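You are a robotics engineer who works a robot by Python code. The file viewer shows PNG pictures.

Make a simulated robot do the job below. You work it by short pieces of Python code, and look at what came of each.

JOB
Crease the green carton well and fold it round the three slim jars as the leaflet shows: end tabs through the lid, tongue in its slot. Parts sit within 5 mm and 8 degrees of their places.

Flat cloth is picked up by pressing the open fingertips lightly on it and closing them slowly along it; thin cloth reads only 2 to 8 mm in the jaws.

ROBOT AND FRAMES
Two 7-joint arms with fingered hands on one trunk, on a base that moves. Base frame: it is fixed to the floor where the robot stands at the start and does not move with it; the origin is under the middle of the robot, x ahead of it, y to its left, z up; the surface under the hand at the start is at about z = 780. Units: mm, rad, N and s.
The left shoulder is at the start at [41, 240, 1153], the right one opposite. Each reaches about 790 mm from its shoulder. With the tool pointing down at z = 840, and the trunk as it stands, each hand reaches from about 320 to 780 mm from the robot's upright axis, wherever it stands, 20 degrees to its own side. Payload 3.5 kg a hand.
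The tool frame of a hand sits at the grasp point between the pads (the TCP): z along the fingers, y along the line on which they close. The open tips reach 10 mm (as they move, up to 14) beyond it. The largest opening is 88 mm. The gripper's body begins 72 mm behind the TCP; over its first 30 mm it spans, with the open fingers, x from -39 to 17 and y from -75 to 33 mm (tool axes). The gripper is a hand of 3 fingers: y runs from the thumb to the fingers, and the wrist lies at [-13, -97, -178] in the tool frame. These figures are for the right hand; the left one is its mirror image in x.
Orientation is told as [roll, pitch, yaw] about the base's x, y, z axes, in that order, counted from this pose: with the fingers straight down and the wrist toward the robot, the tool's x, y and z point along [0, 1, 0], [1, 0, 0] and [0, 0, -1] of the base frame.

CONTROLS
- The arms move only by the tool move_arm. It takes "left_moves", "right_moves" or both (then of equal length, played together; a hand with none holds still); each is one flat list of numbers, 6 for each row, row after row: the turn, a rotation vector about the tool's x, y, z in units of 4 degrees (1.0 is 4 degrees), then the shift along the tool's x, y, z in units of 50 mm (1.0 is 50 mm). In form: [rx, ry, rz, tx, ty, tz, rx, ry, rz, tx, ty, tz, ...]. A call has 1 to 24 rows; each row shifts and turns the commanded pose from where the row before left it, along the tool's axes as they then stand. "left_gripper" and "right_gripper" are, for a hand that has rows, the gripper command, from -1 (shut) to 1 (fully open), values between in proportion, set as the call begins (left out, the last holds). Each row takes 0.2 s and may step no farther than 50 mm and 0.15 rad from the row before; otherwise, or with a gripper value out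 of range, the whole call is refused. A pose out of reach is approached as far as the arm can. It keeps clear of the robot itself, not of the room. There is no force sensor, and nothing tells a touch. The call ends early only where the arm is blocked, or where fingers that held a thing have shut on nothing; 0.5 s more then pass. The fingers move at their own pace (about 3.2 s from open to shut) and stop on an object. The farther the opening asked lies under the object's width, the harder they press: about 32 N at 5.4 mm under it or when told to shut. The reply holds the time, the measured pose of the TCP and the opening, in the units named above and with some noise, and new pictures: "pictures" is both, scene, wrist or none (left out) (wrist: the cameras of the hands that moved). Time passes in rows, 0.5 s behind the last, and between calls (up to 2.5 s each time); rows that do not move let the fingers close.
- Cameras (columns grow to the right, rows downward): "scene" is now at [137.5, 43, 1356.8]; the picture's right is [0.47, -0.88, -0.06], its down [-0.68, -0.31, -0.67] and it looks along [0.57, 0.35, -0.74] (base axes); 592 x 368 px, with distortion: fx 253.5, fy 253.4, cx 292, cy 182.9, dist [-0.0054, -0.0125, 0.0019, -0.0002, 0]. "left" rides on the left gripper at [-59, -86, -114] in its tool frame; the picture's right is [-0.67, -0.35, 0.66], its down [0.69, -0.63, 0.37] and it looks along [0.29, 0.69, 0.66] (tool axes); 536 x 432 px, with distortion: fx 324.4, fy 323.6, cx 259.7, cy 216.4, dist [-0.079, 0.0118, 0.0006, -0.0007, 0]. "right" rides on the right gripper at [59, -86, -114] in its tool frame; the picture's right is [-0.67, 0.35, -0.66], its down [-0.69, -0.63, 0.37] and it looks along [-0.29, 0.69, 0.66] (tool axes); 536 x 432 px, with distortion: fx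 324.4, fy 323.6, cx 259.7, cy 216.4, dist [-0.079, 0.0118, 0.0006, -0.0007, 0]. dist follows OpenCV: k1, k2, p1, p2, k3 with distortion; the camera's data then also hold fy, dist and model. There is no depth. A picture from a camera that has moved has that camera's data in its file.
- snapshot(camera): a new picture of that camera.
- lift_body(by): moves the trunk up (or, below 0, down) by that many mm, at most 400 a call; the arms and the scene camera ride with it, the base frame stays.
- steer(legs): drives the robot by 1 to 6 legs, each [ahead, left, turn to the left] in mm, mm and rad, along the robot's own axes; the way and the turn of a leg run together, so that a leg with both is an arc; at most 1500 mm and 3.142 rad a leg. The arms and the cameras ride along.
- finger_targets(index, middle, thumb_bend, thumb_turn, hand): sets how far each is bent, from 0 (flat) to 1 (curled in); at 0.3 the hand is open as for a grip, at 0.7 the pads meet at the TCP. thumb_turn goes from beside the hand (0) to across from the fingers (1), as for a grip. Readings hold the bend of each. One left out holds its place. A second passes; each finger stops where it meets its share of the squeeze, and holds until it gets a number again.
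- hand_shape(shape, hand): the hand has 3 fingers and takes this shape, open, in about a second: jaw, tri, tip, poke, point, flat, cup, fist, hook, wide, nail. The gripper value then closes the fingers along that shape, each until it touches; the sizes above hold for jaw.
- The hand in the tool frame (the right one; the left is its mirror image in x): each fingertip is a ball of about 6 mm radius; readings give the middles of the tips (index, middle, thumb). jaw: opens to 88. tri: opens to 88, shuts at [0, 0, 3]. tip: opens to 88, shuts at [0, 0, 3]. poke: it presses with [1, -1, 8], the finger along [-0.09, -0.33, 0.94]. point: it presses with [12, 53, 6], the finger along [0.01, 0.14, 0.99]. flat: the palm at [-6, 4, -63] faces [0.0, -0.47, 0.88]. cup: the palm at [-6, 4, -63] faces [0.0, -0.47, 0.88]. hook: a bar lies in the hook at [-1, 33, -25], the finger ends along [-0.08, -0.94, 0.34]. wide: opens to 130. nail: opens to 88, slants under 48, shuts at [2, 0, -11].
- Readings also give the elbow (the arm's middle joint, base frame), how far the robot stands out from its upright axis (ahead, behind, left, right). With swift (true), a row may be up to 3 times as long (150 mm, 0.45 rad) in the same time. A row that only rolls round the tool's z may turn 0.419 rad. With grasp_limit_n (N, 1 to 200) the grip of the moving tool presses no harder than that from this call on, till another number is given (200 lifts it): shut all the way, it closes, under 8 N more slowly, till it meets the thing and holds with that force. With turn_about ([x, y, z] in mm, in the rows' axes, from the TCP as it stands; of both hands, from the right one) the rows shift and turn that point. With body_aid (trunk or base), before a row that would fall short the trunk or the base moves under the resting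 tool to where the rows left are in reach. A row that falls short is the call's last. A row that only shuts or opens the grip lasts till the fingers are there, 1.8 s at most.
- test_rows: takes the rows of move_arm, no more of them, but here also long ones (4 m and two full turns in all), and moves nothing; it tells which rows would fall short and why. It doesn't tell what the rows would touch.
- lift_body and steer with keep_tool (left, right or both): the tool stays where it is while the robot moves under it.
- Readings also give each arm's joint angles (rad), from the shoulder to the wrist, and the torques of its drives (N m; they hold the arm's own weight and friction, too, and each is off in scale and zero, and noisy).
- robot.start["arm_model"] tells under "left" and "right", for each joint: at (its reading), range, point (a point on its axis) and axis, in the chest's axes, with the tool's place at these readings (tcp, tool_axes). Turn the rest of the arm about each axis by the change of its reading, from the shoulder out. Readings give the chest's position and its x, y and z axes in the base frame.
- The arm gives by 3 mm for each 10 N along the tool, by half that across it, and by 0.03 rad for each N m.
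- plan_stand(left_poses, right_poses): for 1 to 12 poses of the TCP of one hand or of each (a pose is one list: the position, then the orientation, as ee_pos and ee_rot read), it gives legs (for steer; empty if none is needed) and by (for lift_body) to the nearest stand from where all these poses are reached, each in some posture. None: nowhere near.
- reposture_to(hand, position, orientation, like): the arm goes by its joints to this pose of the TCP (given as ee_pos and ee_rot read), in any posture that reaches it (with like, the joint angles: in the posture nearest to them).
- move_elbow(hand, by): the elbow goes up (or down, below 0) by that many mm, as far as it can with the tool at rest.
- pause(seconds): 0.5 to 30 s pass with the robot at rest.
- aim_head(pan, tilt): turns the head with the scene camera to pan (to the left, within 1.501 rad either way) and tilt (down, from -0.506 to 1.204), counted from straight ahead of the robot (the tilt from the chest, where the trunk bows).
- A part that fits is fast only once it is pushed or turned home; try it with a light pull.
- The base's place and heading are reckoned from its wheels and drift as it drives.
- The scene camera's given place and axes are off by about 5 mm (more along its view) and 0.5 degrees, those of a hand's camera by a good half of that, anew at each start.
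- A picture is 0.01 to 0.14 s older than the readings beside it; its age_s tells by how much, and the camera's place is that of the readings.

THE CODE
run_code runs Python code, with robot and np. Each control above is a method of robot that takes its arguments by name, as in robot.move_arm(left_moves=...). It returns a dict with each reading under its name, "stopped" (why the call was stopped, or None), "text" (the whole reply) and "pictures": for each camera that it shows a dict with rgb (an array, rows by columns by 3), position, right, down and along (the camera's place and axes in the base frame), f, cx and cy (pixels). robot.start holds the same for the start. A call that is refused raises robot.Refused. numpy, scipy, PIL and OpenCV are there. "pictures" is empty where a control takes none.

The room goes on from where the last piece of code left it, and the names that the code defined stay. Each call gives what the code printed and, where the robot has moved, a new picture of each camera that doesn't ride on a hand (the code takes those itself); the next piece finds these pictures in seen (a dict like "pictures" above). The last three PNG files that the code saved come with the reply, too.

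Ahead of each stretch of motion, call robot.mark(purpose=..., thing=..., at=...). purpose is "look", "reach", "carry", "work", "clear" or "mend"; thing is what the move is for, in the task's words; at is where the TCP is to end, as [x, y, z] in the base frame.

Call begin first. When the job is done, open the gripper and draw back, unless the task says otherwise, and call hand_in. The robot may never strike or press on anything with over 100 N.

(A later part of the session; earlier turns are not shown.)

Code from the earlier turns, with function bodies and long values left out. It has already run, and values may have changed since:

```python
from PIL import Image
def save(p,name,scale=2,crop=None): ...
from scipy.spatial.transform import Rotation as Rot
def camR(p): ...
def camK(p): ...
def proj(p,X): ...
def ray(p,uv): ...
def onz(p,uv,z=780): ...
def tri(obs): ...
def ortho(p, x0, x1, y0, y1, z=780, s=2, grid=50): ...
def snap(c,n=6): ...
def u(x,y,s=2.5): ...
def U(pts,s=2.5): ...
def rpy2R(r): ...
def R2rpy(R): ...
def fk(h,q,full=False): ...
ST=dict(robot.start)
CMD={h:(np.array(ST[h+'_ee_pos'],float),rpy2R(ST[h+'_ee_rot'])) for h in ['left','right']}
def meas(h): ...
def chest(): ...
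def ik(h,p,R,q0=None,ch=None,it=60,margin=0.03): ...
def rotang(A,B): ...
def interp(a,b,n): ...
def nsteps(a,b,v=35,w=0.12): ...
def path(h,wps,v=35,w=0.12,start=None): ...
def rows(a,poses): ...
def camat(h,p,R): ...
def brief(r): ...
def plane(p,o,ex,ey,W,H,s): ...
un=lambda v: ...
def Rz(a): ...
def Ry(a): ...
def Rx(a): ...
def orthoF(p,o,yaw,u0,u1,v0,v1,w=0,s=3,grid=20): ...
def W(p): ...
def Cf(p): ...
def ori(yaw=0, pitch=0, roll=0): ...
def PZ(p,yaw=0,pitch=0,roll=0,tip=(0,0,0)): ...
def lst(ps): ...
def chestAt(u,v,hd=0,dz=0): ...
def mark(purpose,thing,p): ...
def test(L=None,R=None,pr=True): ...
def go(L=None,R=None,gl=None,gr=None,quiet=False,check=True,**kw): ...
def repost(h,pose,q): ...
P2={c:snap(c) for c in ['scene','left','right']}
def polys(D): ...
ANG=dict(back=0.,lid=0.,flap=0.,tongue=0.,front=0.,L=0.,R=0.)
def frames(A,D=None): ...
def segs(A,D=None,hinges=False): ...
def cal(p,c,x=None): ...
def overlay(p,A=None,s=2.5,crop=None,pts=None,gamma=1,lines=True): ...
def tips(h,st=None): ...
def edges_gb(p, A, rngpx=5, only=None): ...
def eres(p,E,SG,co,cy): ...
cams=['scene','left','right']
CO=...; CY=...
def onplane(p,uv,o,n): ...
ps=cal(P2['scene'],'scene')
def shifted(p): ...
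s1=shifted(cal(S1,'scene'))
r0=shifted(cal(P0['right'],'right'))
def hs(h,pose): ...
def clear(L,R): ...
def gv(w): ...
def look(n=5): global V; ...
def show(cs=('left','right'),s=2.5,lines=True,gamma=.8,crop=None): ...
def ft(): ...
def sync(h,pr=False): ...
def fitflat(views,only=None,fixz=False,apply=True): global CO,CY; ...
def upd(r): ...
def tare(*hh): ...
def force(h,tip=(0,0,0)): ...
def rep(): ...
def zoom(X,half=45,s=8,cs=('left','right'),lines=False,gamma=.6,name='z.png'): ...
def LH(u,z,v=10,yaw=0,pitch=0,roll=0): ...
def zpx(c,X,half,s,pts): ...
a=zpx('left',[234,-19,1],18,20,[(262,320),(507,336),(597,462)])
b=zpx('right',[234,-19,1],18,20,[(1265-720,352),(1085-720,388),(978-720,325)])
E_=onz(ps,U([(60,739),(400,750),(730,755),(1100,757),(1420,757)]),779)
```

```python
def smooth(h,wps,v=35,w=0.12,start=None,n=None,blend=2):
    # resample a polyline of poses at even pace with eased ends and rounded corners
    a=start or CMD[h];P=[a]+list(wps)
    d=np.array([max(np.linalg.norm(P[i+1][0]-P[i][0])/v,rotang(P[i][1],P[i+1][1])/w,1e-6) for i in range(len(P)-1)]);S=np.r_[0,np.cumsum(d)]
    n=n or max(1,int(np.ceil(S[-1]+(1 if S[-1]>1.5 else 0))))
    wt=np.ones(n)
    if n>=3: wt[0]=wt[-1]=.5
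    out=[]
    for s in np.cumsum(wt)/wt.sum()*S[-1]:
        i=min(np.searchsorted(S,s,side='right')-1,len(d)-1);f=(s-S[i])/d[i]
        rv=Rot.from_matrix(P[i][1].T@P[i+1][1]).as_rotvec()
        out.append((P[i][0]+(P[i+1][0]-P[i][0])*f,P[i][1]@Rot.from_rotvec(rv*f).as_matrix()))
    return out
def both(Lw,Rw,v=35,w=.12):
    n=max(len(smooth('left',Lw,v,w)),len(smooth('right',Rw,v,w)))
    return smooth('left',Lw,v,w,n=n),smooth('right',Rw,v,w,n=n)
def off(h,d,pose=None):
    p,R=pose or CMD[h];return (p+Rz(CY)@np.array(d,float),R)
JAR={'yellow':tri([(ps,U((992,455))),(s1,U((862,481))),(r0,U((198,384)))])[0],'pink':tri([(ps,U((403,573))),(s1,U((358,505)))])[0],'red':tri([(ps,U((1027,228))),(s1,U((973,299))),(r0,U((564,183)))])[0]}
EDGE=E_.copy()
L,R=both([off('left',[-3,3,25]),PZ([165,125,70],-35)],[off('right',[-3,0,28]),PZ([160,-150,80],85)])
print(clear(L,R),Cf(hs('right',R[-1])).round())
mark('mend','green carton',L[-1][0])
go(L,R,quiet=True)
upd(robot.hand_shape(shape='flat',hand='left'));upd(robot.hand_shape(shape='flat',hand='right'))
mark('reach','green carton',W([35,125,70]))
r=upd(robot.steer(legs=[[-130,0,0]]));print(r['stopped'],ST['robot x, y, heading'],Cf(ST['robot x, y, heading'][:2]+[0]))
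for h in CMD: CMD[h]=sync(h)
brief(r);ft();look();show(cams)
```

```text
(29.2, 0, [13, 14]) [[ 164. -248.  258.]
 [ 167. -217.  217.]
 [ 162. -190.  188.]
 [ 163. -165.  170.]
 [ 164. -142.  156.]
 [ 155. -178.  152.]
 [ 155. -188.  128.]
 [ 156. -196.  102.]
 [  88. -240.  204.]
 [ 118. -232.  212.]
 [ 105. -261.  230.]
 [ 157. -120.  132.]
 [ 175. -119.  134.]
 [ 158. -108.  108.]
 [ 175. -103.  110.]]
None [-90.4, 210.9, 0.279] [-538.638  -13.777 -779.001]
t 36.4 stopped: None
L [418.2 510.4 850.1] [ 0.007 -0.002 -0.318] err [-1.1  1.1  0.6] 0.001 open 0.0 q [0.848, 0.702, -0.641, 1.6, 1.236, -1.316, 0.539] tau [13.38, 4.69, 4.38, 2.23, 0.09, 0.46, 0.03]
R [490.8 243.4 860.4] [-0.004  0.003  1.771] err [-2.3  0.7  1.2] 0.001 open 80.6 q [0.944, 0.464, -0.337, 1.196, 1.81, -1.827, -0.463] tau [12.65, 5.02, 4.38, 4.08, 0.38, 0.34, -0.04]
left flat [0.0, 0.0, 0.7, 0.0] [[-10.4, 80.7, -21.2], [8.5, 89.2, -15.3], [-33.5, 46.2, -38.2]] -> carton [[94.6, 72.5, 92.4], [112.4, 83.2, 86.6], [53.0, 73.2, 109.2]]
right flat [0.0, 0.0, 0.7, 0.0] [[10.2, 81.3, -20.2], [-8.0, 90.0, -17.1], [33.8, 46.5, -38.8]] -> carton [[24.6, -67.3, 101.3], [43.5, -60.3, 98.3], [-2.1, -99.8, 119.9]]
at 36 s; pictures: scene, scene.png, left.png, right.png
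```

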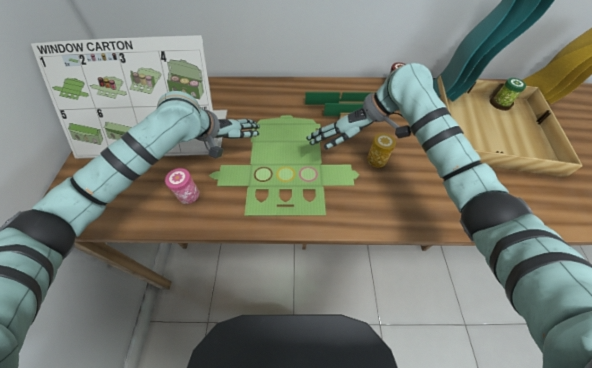

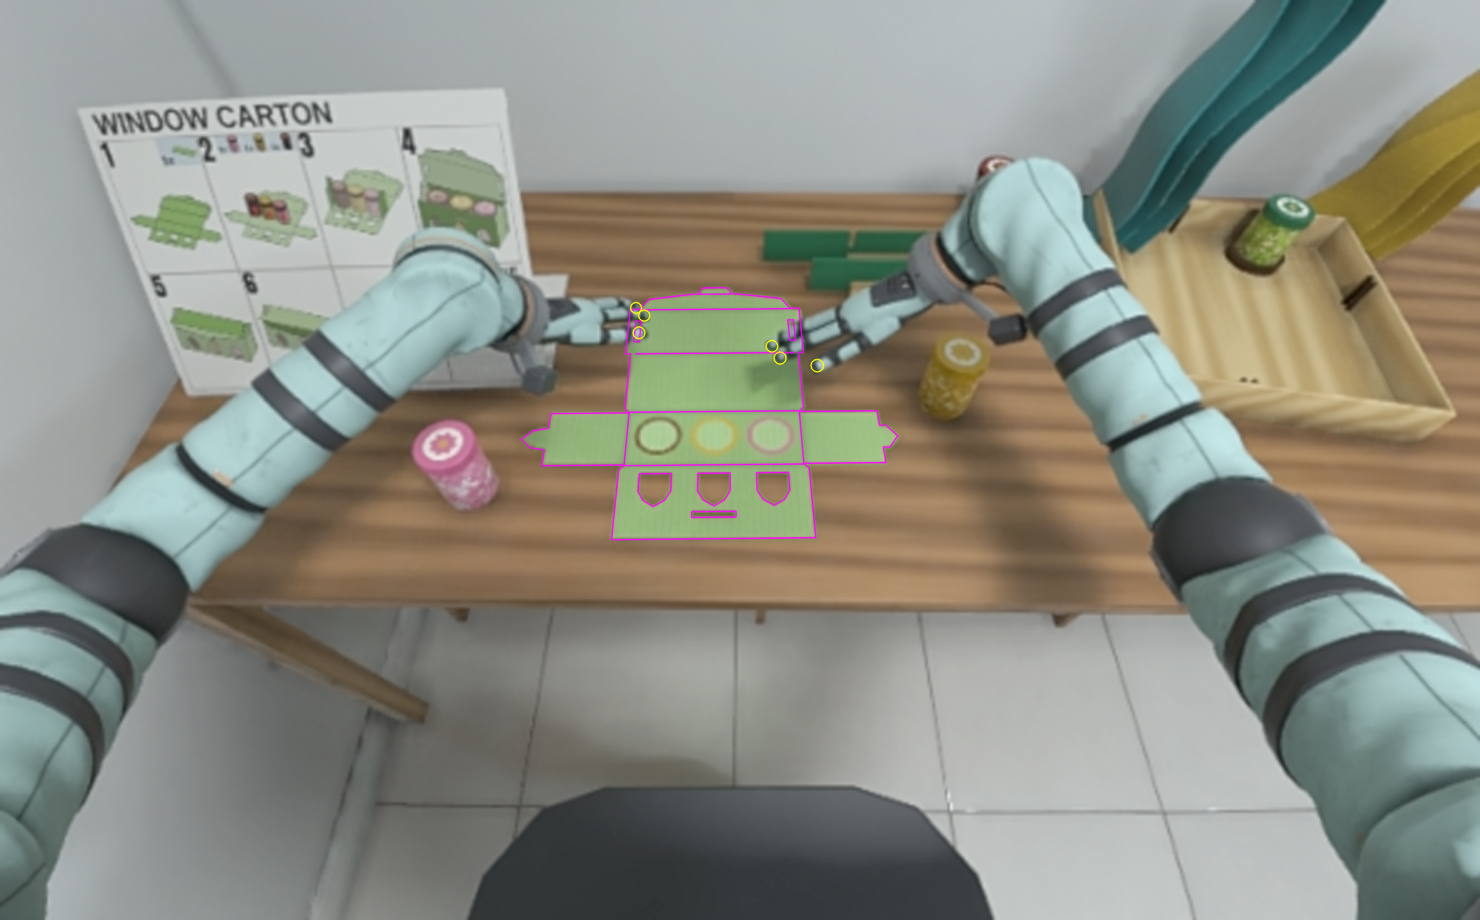

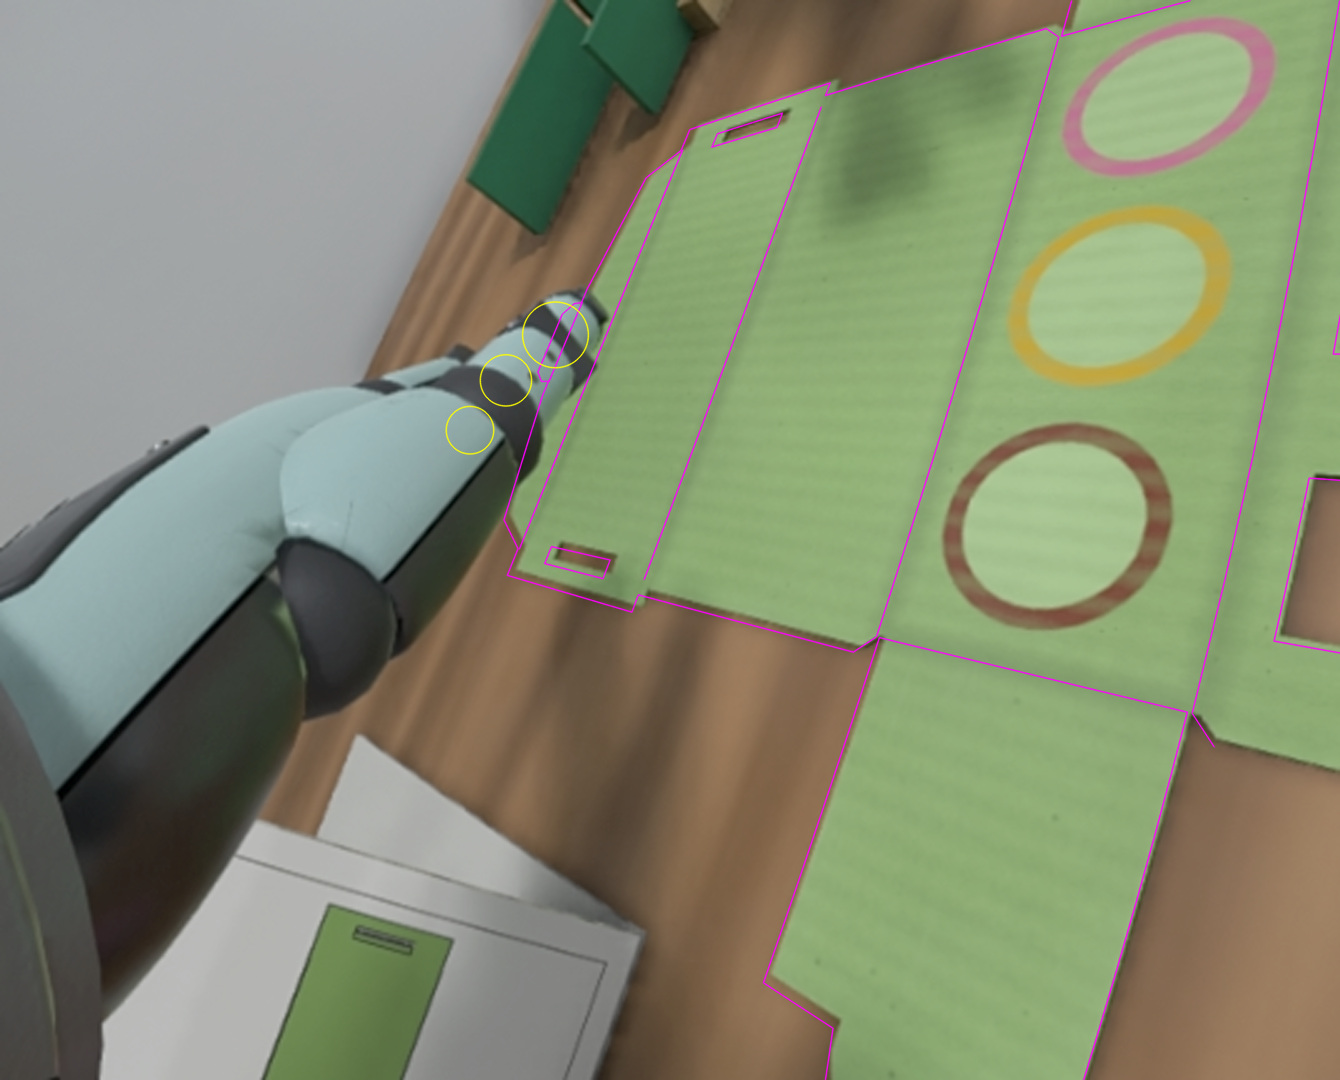

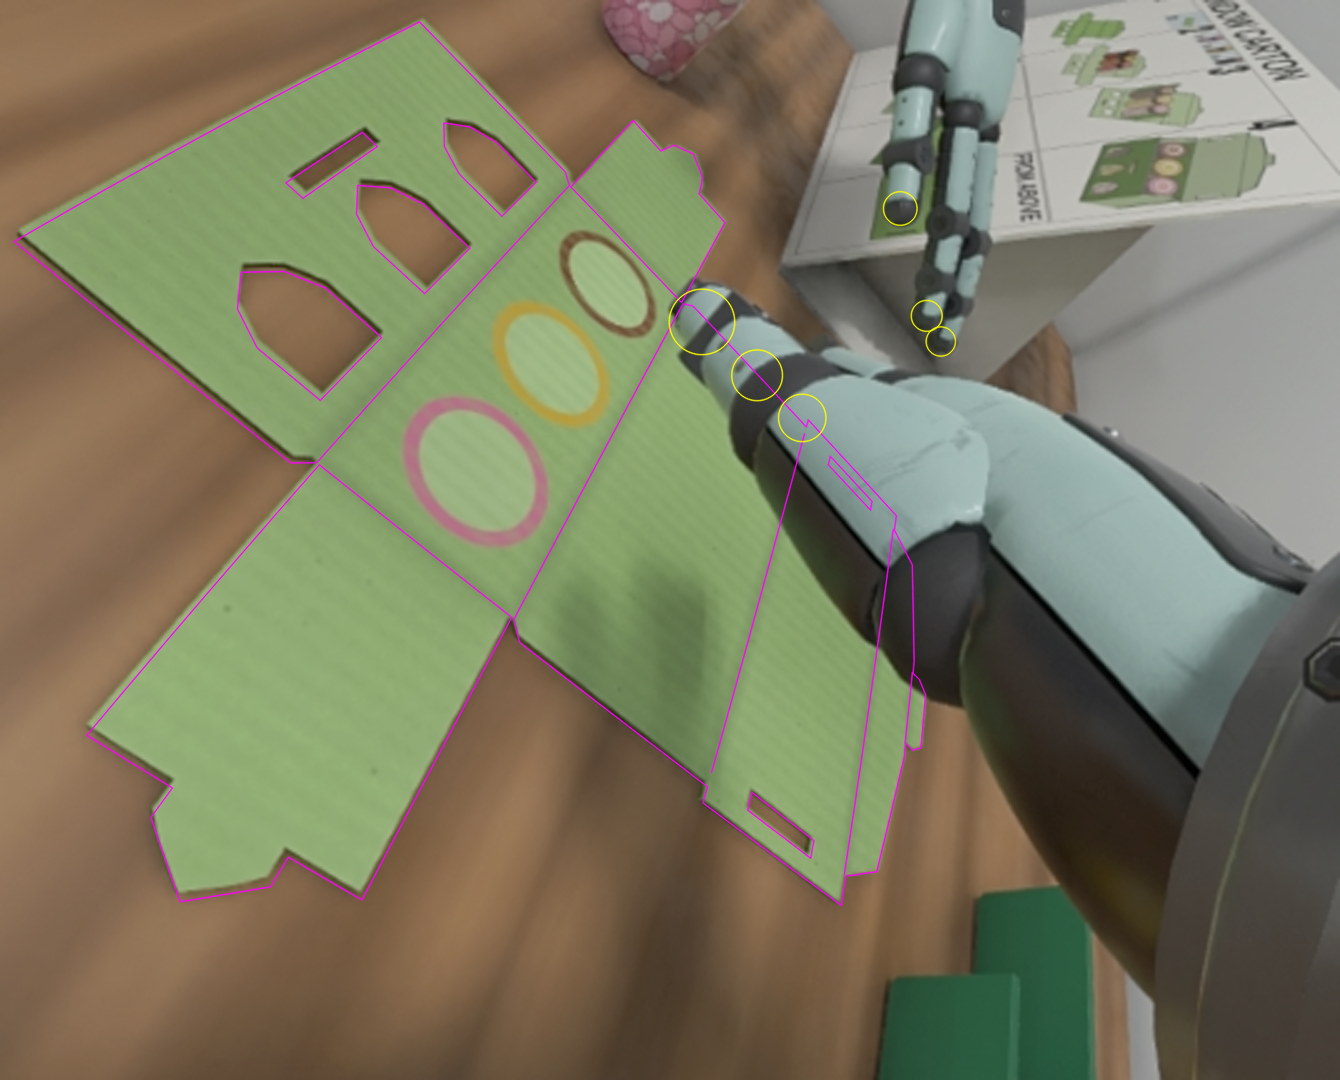

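```python
fitflat([V['left'],V['right'],V['scene']])
zf=CO[2];CO[2]=779.5
print('edge',Cf(onz(V['scene'],U([(400,601),(730,602),(1100,604)]),779.5)))
FL=np.array([8.4,89.5,-16.]);FR=FL*[-1,1,1]
Lw=[PZ([25,60,25],-90,8,tip=FL),PZ([25,60,6],-90,8,tip=FL),PZ([-75,30,6],-90,8,tip=FL)]
Rw=[PZ([25,-60,25],80,8,tip=FR),PZ([25,-60,6],80,8,tip=FR),PZ([-75,-90,6],80,8,tip=FR)]
print(test(Lw,Rw))
for yw in (45,60,75):
    Rf=[PZ([-100-36-74*np.cos(a),-30+10,74*np.sin(a)],yw,0,tip=FR) for a in np.radians([-20,0,30,60,90,120])]
    print(yw,test(R=Rw+[PZ([-250,-30,30],yw,0,tip=FR),PZ([-245,-30,-25],yw,0,tip=FR)]+Rf,pr=False))
print(Cf(hs('left',Lw[1]))[[0,1,8,9,10]],{k:Cf(v) for k,v in JAR.items()})
```

```text
fit n [110, 257, 247] rms 0.82 shift [-0.9  0.4  0.9] deg -0.22 [420.649 378.682 779.885]
edge [[-184.659  292.885    0.   ]
 [-187.878  -17.053    0.   ]
 [-192.544 -364.358    0.   ]]
every row is in reach
left fingertips at the last pose, as now bent (base frame): [[320.0, 388.0, 791.0], [340.0, 387.0, 785.0], [288.0, 412.0, 814.0]]
right fingertips at the last pose, as now bent (base frame): [[356.0, 261.0, 791.0], [374.0, 271.0, 786.0], [336.0, 228.0, 814.0]]
True
right hand would fall short: row 4 (row 4: the arm would meet the robot's body; short by 8.0 mm and 0.017 rad; another posture of the arm reaches the last pose; with body_aid the robot looks for a place from which the rows are in reach)
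right fingertips at the last pose, as now bent (base frame): [[311.0, 333.0, 848.0], [331.0, 331.0, 845.0], [273.0, 315.0, 867.0]]
45 False
60 True
75 True
[[ 29.6   222.139 192.379]
 [ 29.6   197.147 147.464]
 [-47.4   228.664 138.766]
 [-18.4   216.658 145.157]
 [-28.4   243.861 167.157]] {'yellow': array([  49.44 , -259.623,   85.16 ]), 'pink': array([-60.337, 251.289,  81.921]), 'red': array([ 382.656, -382.086,   81.647])}
at 36 s; pictures: scene
```

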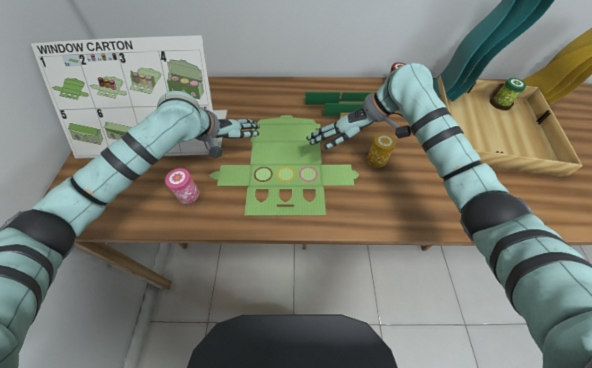

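```python
mark('reach','green carton',Lw[1][0])
upd(robot.finger_targets(index=0.06,hand='left'))
L,R=both([PZ([25,60,35],-90,8,tip=FL),PZ([25,60,16],-90,8,tip=FL)],[PZ([25,-60,35],80,8,tip=FR),PZ([25,-60,16],80,8,tip=FR)])
go(L,R);tare();ft()
L,R=both([PZ([25,60,4],-90,8,tip=FL)],[PZ([25,-60,4],80,8,tip=FR)],v=6)
go(L,R);rep()
```

```text
t 40.3 stopped: None
L [393.2 527.9 791.7] [-0.003  0.142 -1.285] err [-0.7 -0.2 -0.4] 0.004 open 30.6 q [0.96, 0.618, -0.693, 1.147, 1.876, -1.587, -0.656] tau [13.95, 5.99, 4.18, 2.52, 0.32, 0.35, 0.04]
R [461.8 238.9 791.4] [0.003 0.14  1.686] err [-1.7  1.9 -0.7] 0.004 open 80.6 q [0.824, 0.438, -0.433, 1.292, 1.59, -1.719, -0.375] tau [10.92, 4.97, 4.4, 4.35, 0.31, 0.17, 0.0]
left fingers [0.05, 0.0, 0.7, 0.0] [[-8.6, 76.2, -14.7], [8.5, 89.2, -15.3], [-33.5, 46.2, -38.2]] -> carton [[7.3, 73.4, 16.0], [24.4, 60.4, 14.7], [-17.5, 99.8, 43.6]]
right flat [0.0, 0.0, 0.7, 0.0] [[10.2, 81.3, -20.2], [-8.0, 90.0, -17.1], [33.8, 46.5, -38.8]] -> carton [[4.2, -61.9, 20.6], [23.5, -56.9, 16.2], [-24.5, -89.2, 43.9]]
t 41.4 stopped: None
L [393.3 528.8 780.5] [-0.002  0.132 -1.284] err [-0.6  0.7  0.4] 0.008 open 30.5 q [0.949, 0.6, -0.686, 1.107, 1.866, -1.566, -0.702] tau [13.16, 4.18, 2.9, 2.44, 0.19, 0.14, 0.06]
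R [463.2 236.9 781.2] [0.    0.136 1.686] err [-0.3 -0.1  1.1] 0.005 open 80.6 q [0.813, 0.426, -0.431, 1.262, 1.571, -1.689, -0.417] tau [10.29, 4.08, 3.85, 3.51, 0.27, 0.01, -0.11]
left fingers [0.02, 0.0, 0.7, 0.0] [[-9.0, 78.3, -15.9], [9.6, 89.8, -18.2], [-33.5, 46.2, -38.2]] -> carton [[7.3, 72.0, 6.5], [25.9, 60.3, 7.2], [-17.2, 100.9, 32.9]]
right flat [0.0, 0.0, 0.7, 0.0] [[10.2, 81.3, -20.2], [-9.1, 90.7, -17.4], [33.8, 46.5, -38.8]] -> carton [[4.9, -64.2, 10.7], [25.4, -58.7, 6.6], [-23.9, -91.7, 33.8]]
F on L [0.4 2.2 3.4] on R [ 0.6 -1.   2. ]
at 41 s; pictures: scene
```

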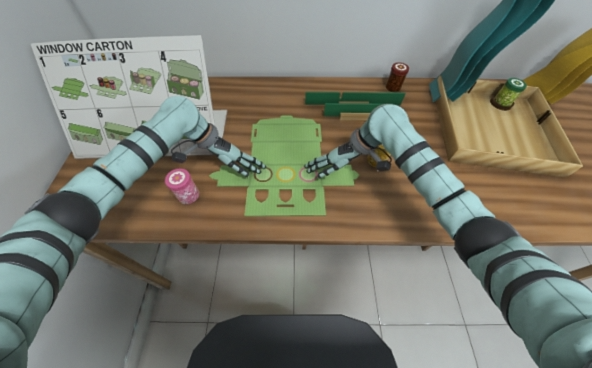

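```python
L,R=both([PZ([25,60,1],-90,8,tip=FL)],[PZ([25,-60,1],80,8,tip=FR)],v=6)
a=PZ([-77,30,1],-90,8,tip=FL);b=PZ([-77,-90,1],80,8,tip=FR)
L+=smooth('left',[a],start=L[-1],n=9);R+=smooth('right',[b],start=R[-1],n=9)
mark('carry','green carton',a[0])
go(L,R);rep()
CO=W([-100,-30,0]);look();fitflat([V['left'],V['right'],V['scene']],fixz=True);show(cams)
```

```text
t 43.9 stopped: None
L [304.  470.1 777.8] [ 0.002  0.128 -1.279] err [-0.5 -0.3  0.7] 0.013 open 30.6 q [0.737, 0.735, -0.74, 1.655, 1.728, -1.473, -0.389] tau [9.87, 4.45, 2.21, 1.56, 0.1, -0.39, -0.07]
R [373.8 181.7 780. ] [-0.004  0.125  1.682] err [-0.3  2.4  2.9] 0.015 open 80.6 q [0.506, 0.59, -0.414, 1.766, 1.595, -1.73, -0.232] tau [5.67, 5.49, 2.48, 2.48, 0.05, -0.75, -0.17]
left fingers [0.01, 0.0, 0.7, 0.0] [[-8.8, 79.3, -18.3], [10.8, 91.6, -19.0], [-33.5, 46.2, -38.2]] -> carton [[-94.4, 39.7, 6.3], [-74.8, 27.5, 5.5], [-119.3, 69.9, 30.2]]
right flat [0.0, 0.0, 0.7, 0.0] [[10.2, 81.3, -20.2], [-10.5, 88.2, -16.7], [33.8, 46.5, -38.8]] -> carton [[-96.3, -92.0, 10.4], [-74.8, -89.3, 6.1], [-125.2, -119.6, 33.1]]
F on L [1.7 2.2 6.6] on R [ 2.6 -1.   6.7]
fit n [144, 123, 194] rms 0.6 shift [2.2 0.9 0. ] deg -1.5 [335.101 323.058 779.501]
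at 44 s; pictures: scene, scene.png, left.png, right.png
```

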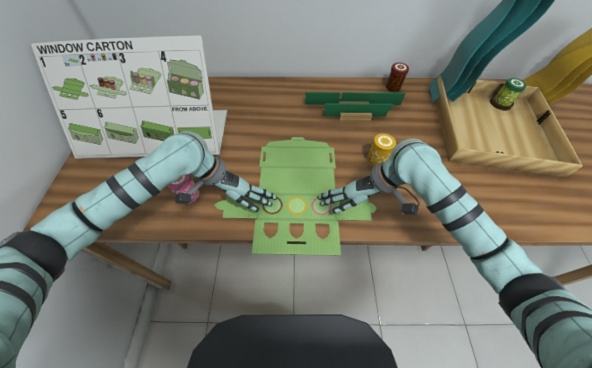

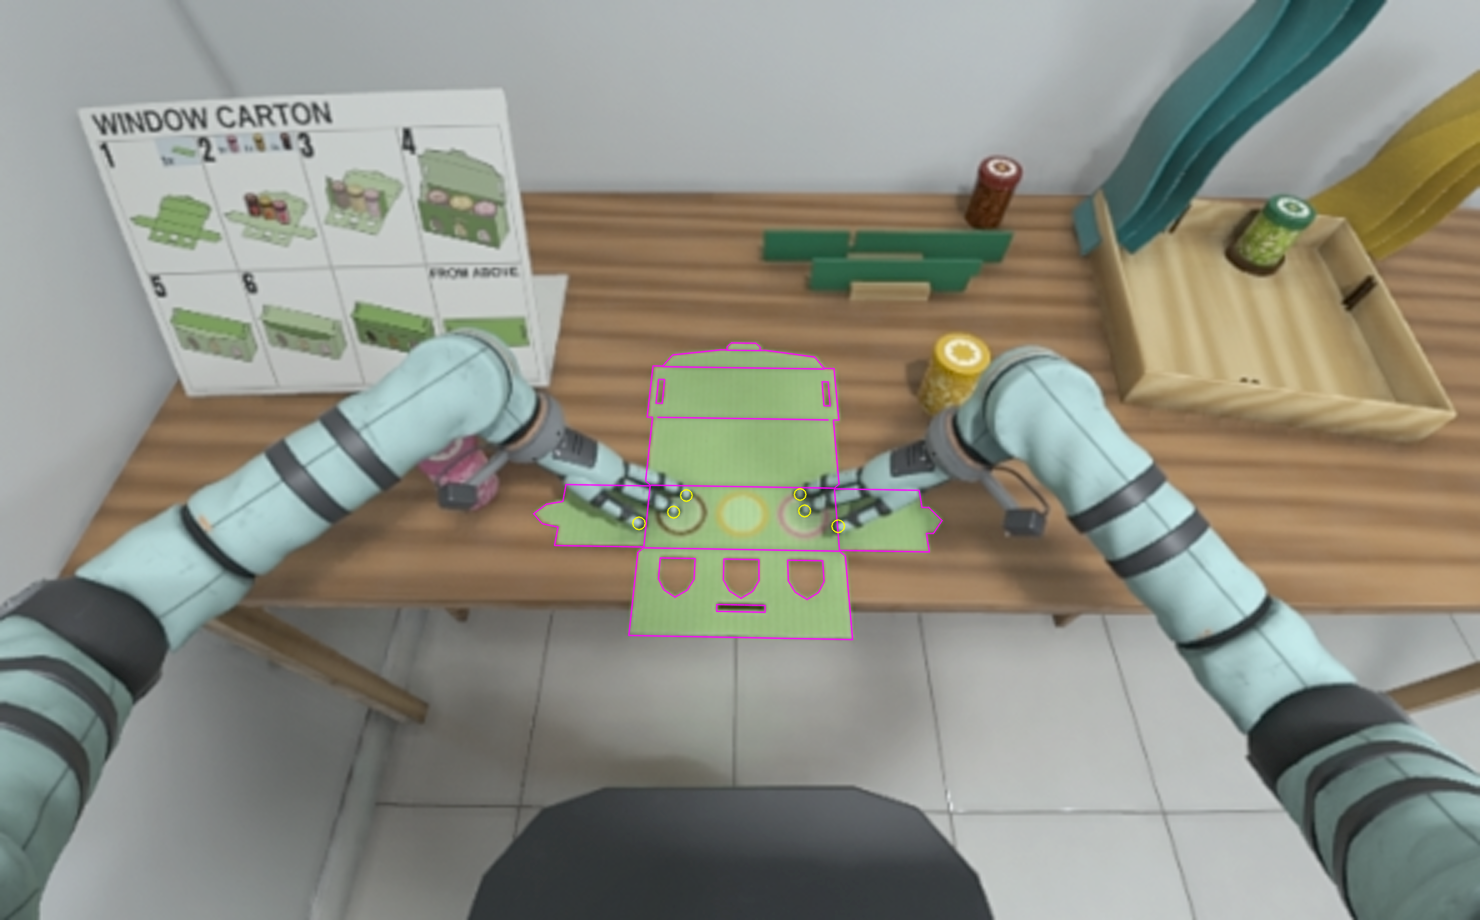

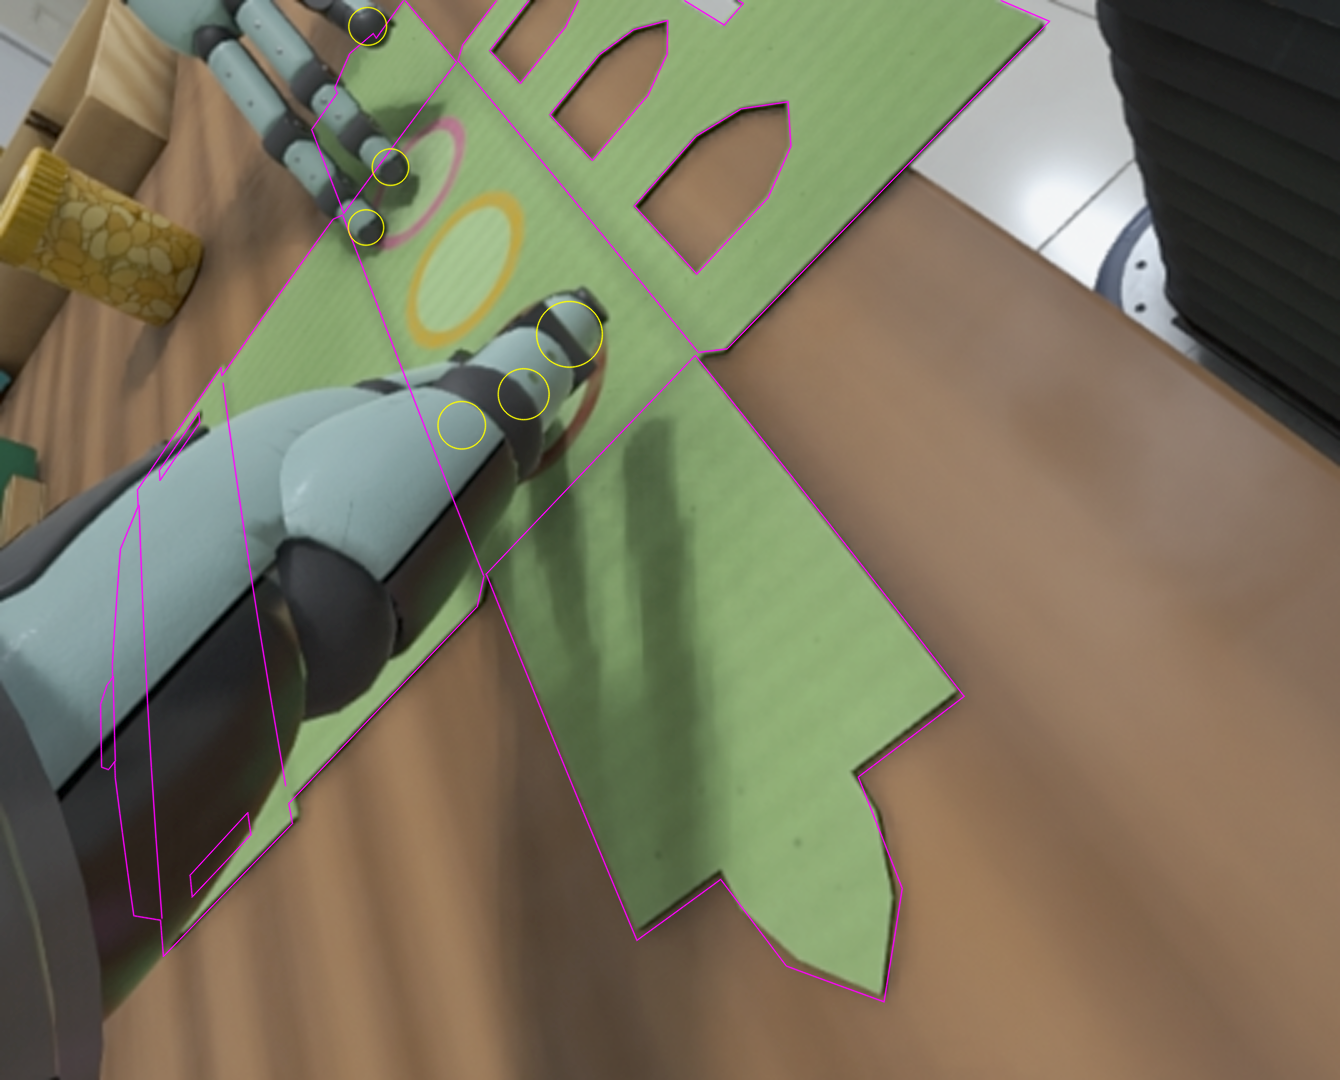

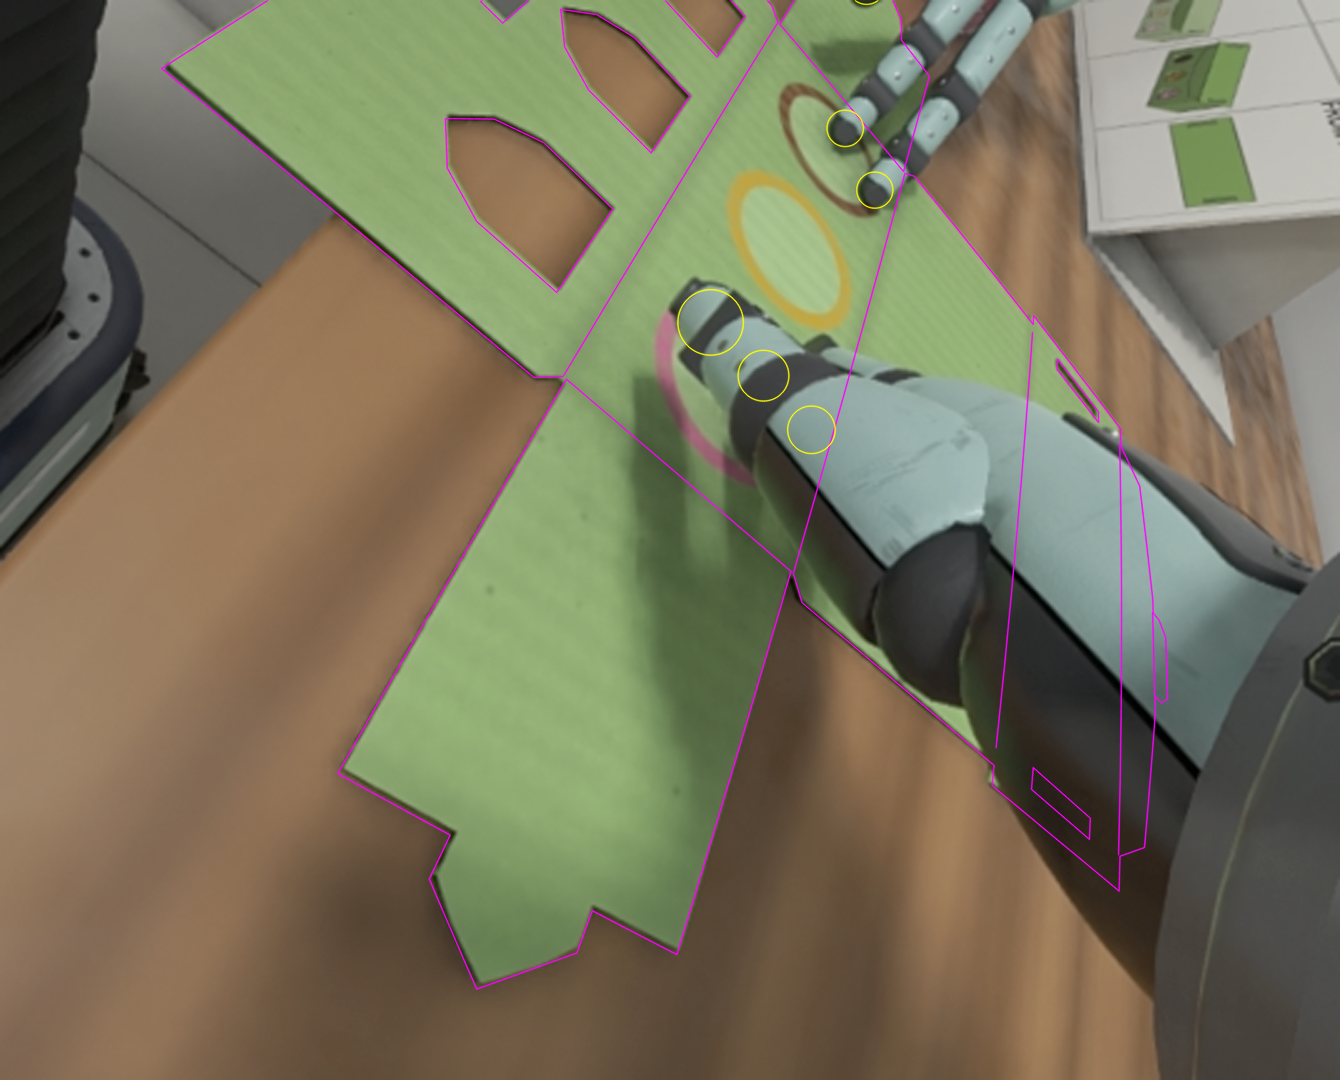

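```python
def FW(phi,r=76,v=10,yaw=60,pitch=-8): return PZ([-36-r*np.cos(np.radians(phi)),v,1+r*np.sin(np.radians(phi))],yaw,pitch,tip=FR)
R=smooth('right',[off('right',[-5,0,25]),PZ([-135,-8,24],60,-8,tip=FR),PZ([-141,-8,5],60,-8,tip=FR),PZ([-136,-2,-18],60,-8,tip=FR),FW(-15)],v=25)
print(test(R=R+[FW(a) for a in range(0,101,20)]))
mark('reach','front wall of the green carton',R[-1][0])
upd(robot.finger_targets(thumb_turn=0.3,hand='left'))
go(R=R);rep()
mark('work','front wall of the green carton',FW(100)[0])
go(R=[FW(a) for a in (-10,-2,8,20,32,44,52)]);rep()
ANG['front']=57;look();show(cams)
```

```text
every row is in reach
right fingertips at the last pose, as now bent (base frame): [[290.0, 324.0, 858.0], [311.0, 326.0, 856.0], [257.0, 295.0, 872.0]]
True
t 49.0 stopped: None
L [304.2 469.2 778.6] [ 0.001  0.122 -1.281] err [-0.3 -1.2  1.5] 0.018 open 29.4 q [0.738, 0.731, -0.74, 1.648, 1.733, -1.473, -0.396] tau [8.72, 5.7, 1.74, 1.0, -0.37, -0.8, -0.08]
R [197.1 223.1 732.9] [ 0.002 -0.139  1.305] err [ 0.8 -0.1  0.4] 0.004 open 80.6 q [-0.154, 0.361, -0.515, 2.197, 0.866, -1.243, -0.15] tau [-0.01, 1.73, 1.85, 5.56, 0.38, 0.45, -0.04]
left fingers [0.03, 0.0, 0.7, 0.01] [[-9.0, 78.6, -17.3], [10.9, 89.8, -17.5], [-33.0, 44.8, -34.5]] -> carton [[1.1, 68.8, 6.7], [21.4, 58.3, 5.6], [-23.8, 99.6, 27.9]]
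right flat [0.0, 0.0, 0.7, 0.0] [[10.2, 81.3, -20.2], [-9.3, 89.5, -15.8], [33.8, 46.5, -38.8]] -> carton [[-128.8, 11.3, -15.3], [-107.6, 9.1, -18.6], [-167.8, -8.9, -1.7]]
F on L [1.5 0.6 8.3] on R [ 2.9 -0.3 -1.2]
t 50.9 stopped: None
L [304.2 469.2 778.7] [ 0.001  0.122 -1.282] err [-0.3 -1.2  1.6] 0.018 open 29.4 q [0.738, 0.733, -0.738, 1.651, 1.735, -1.473, -0.394] tau [8.52, 5.8, 1.99, 1.52, -0.38, -0.74, -0.02]
R [222.1 231.  811.6] [ 0.001 -0.134  1.305] err [ 0.1  0.9 -0.5] 0.006 open 80.6 q [0.003, 0.349, -0.449, 2.37, 1.031, -1.595, 0.138] tau [1.54, 0.54, 1.54, 4.84, 0.22, 0.58, -0.03]
left fingers [0.03, 0.0, 0.7, 0.01] [[-9.0, 78.6, -17.3], [10.9, 89.8, -17.5], [-33.0, 44.8, -34.5]] -> carton [[1.1, 68.8, 6.8], [21.3, 58.2, 5.7], [-23.8, 99.6, 28.0]]
right flat [0.0, 0.0, 0.7, 0.0] [[10.2, 81.3, -20.2], [-9.3, 89.5, -15.8], [33.8, 46.5, -38.8]] -> carton [[-102.6, 12.6, 63.0], [-81.3, 10.4, 59.7], [-141.6, -7.5, 76.8]]
F on L [1.3 0.7 8. ] on R [-1.  -5.3  2.6]
at 51 s; pictures: scene, scene.png, left.png, right.png
```

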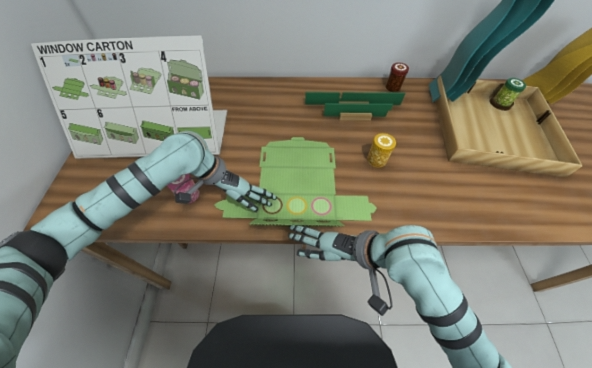

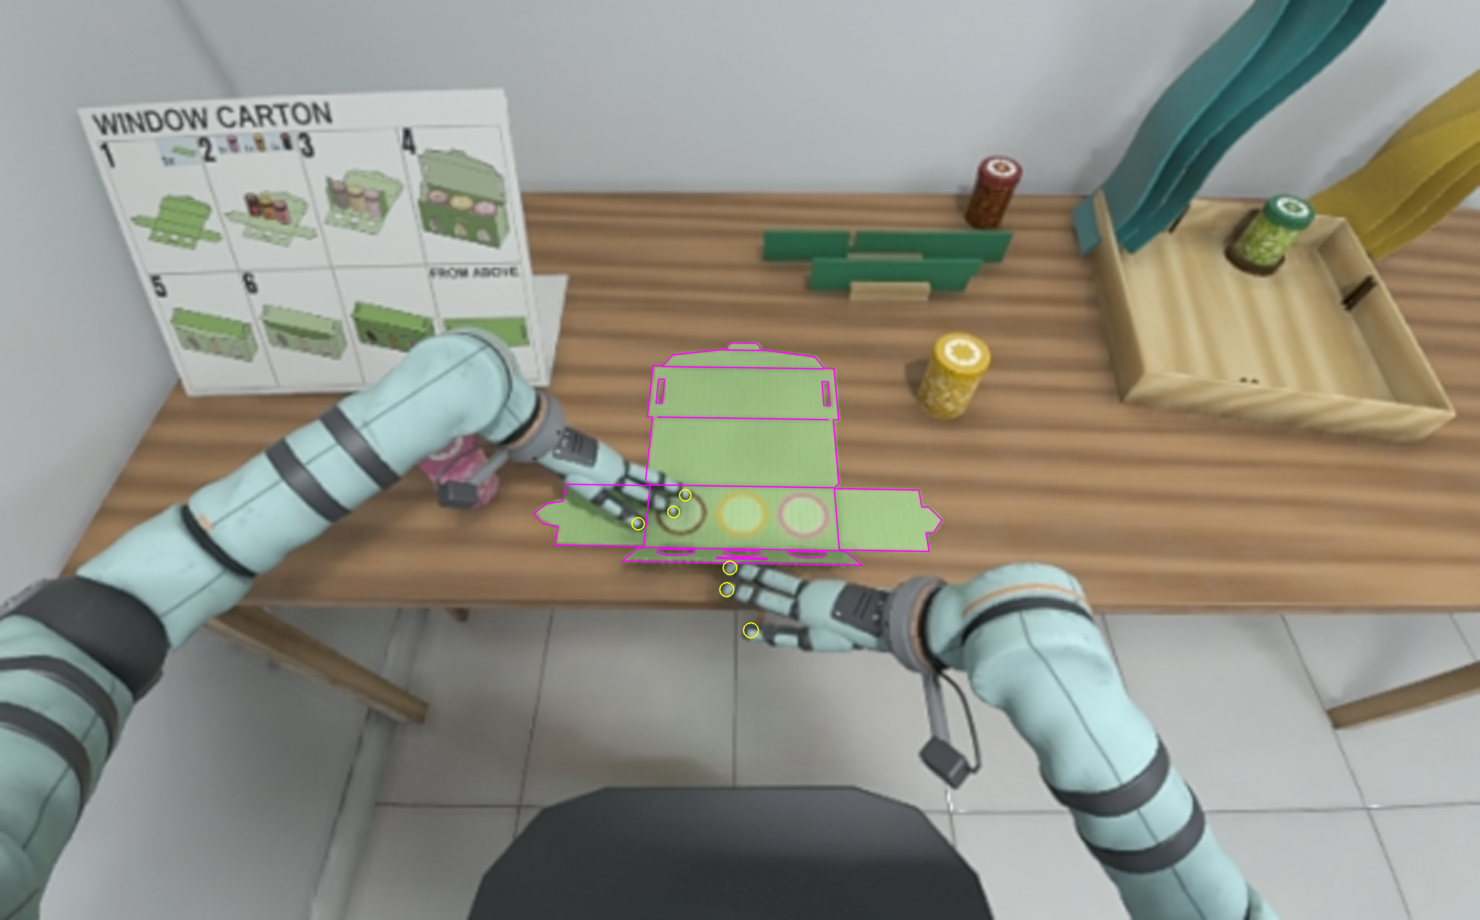

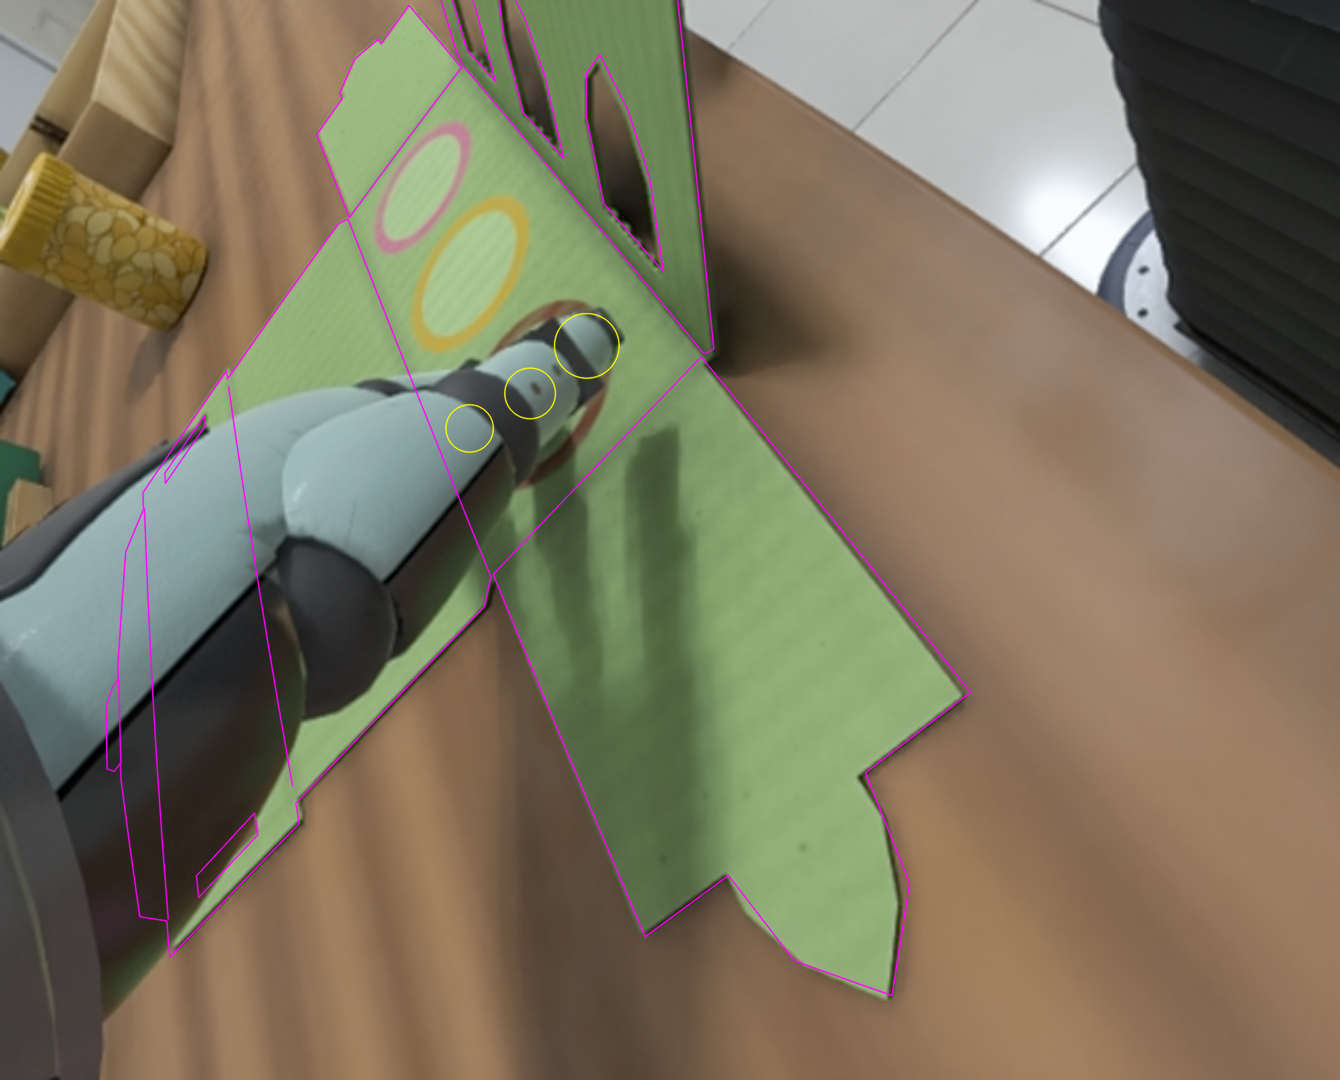

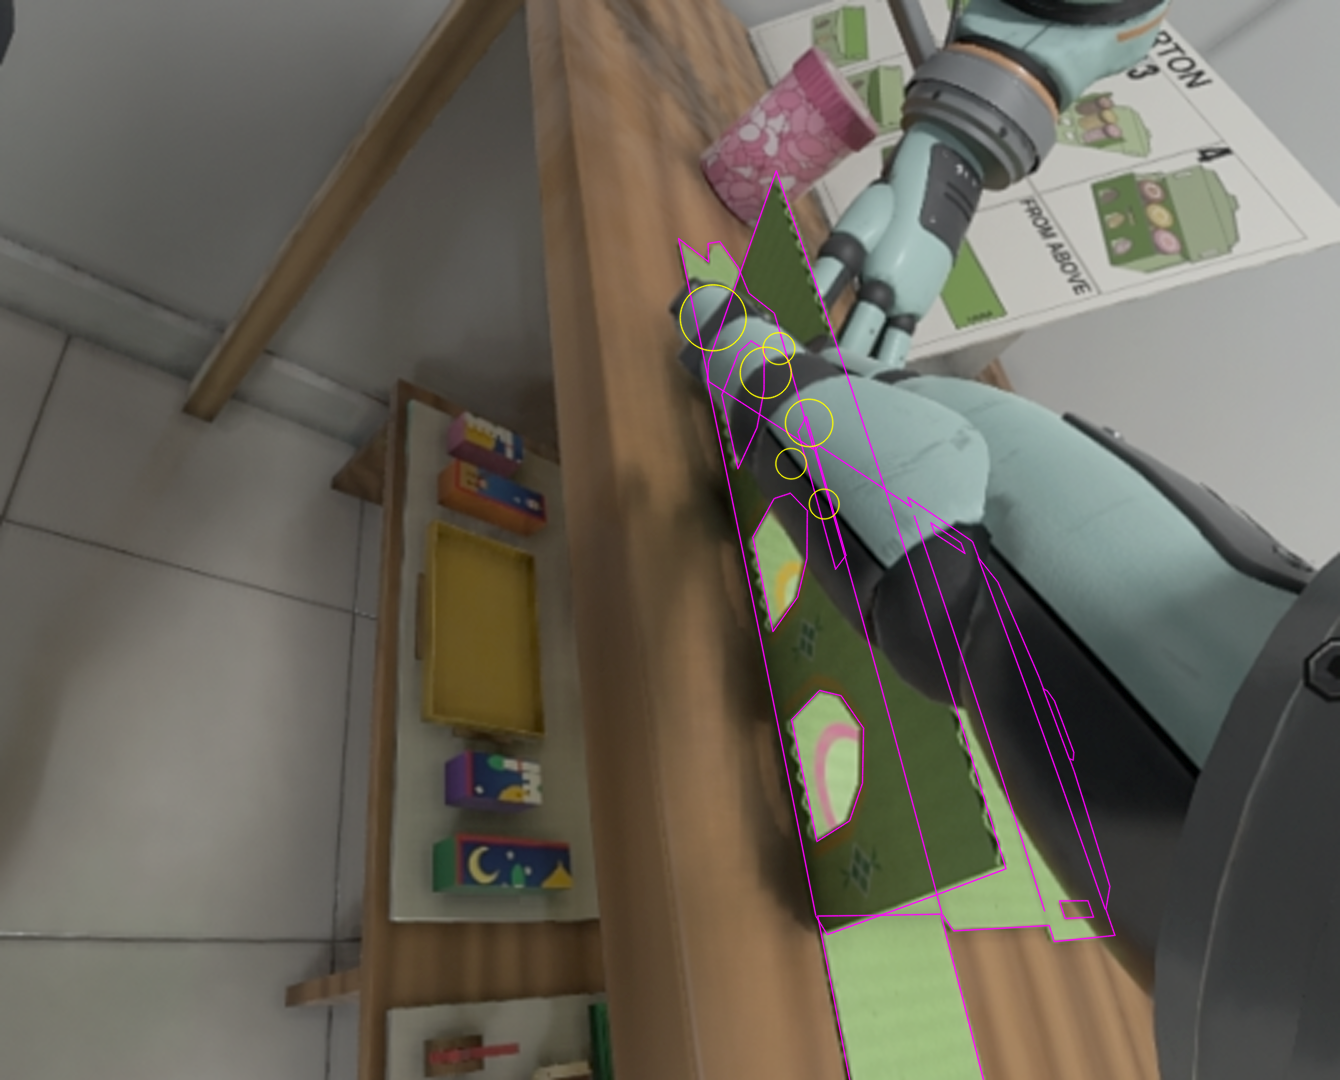

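```python
r=upd(robot.finger_targets(thumb_bend=0.15,thumb_turn=0.35,hand='left'));ft();print([l for l in r['text'].split('\n') if l.split(':')[0] not in robot.start])
go(R=[FW(a) for a in (58,68,78,85)]);rep()
```

```text
left fingers [0.05, 0.0, 0.28, 0.32] [[-8.9, 76.4, -16.8], [11.5, 89.9, -16.5], [-73.5, -41.5, -30.3]] -> carton [[1.2, 71.1, 6.7], [22.0, 58.3, 4.8], [-66.7, 184.6, 34.2]]
right flat [0.0, 0.01, 0.7, 0.0] [[10.2, 81.3, -20.2], [-9.9, 87.5, -15.3], [33.8, 46.5, -38.8]] -> carton [[-103.0, 12.7, 63.2], [-82.2, 8.6, 59.1], [-142.0, -7.6, 76.9]]
[]
t 53.5 stopped: None
L [304.2 469.1 778.8] [ 0.002  0.12  -1.282] err [-0.3 -1.3  1.7] 0.02 open 129.0 q [0.737, 0.733, -0.738, 1.653, 1.733, -1.471, -0.394] tau [8.34, 5.91, 1.77, 1.06, -0.47, -0.76, -0.02]
R [259.5 241.6 828.3] [ 0.005 -0.138  1.307] err [-1.3  1.1  0.4] 0.005 open 80.6 q [0.155, 0.358, -0.403, 2.297, 1.136, -1.653, 0.206] tau [3.2, 1.29, 2.58, 4.62, 0.09, 0.4, -0.04]
left fingers [0.06, 0.0, 0.24, 0.37] [[-8.9, 76.4, -16.8], [11.5, 89.9, -16.5], [-74.1, -50.9, -36.1]] -> carton [[1.1, 71.0, 6.8], [21.8, 58.2, 4.9], [-67.6, 193.2, 41.1]]
right flat [0.0, 0.0, 0.7, 0.0] [[10.2, 81.3, -20.2], [-9.6, 90.4, -16.9], [33.8, 46.5, -38.8]] -> carton [[-63.9, 13.1, 80.0], [-42.0, 11.4, 77.9], [-102.8, -7.1, 93.8]]
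F on L [0.9 0.9 8.8] on R [-1.4 -4.5  3. ]
at 53 s; pictures: scene
```

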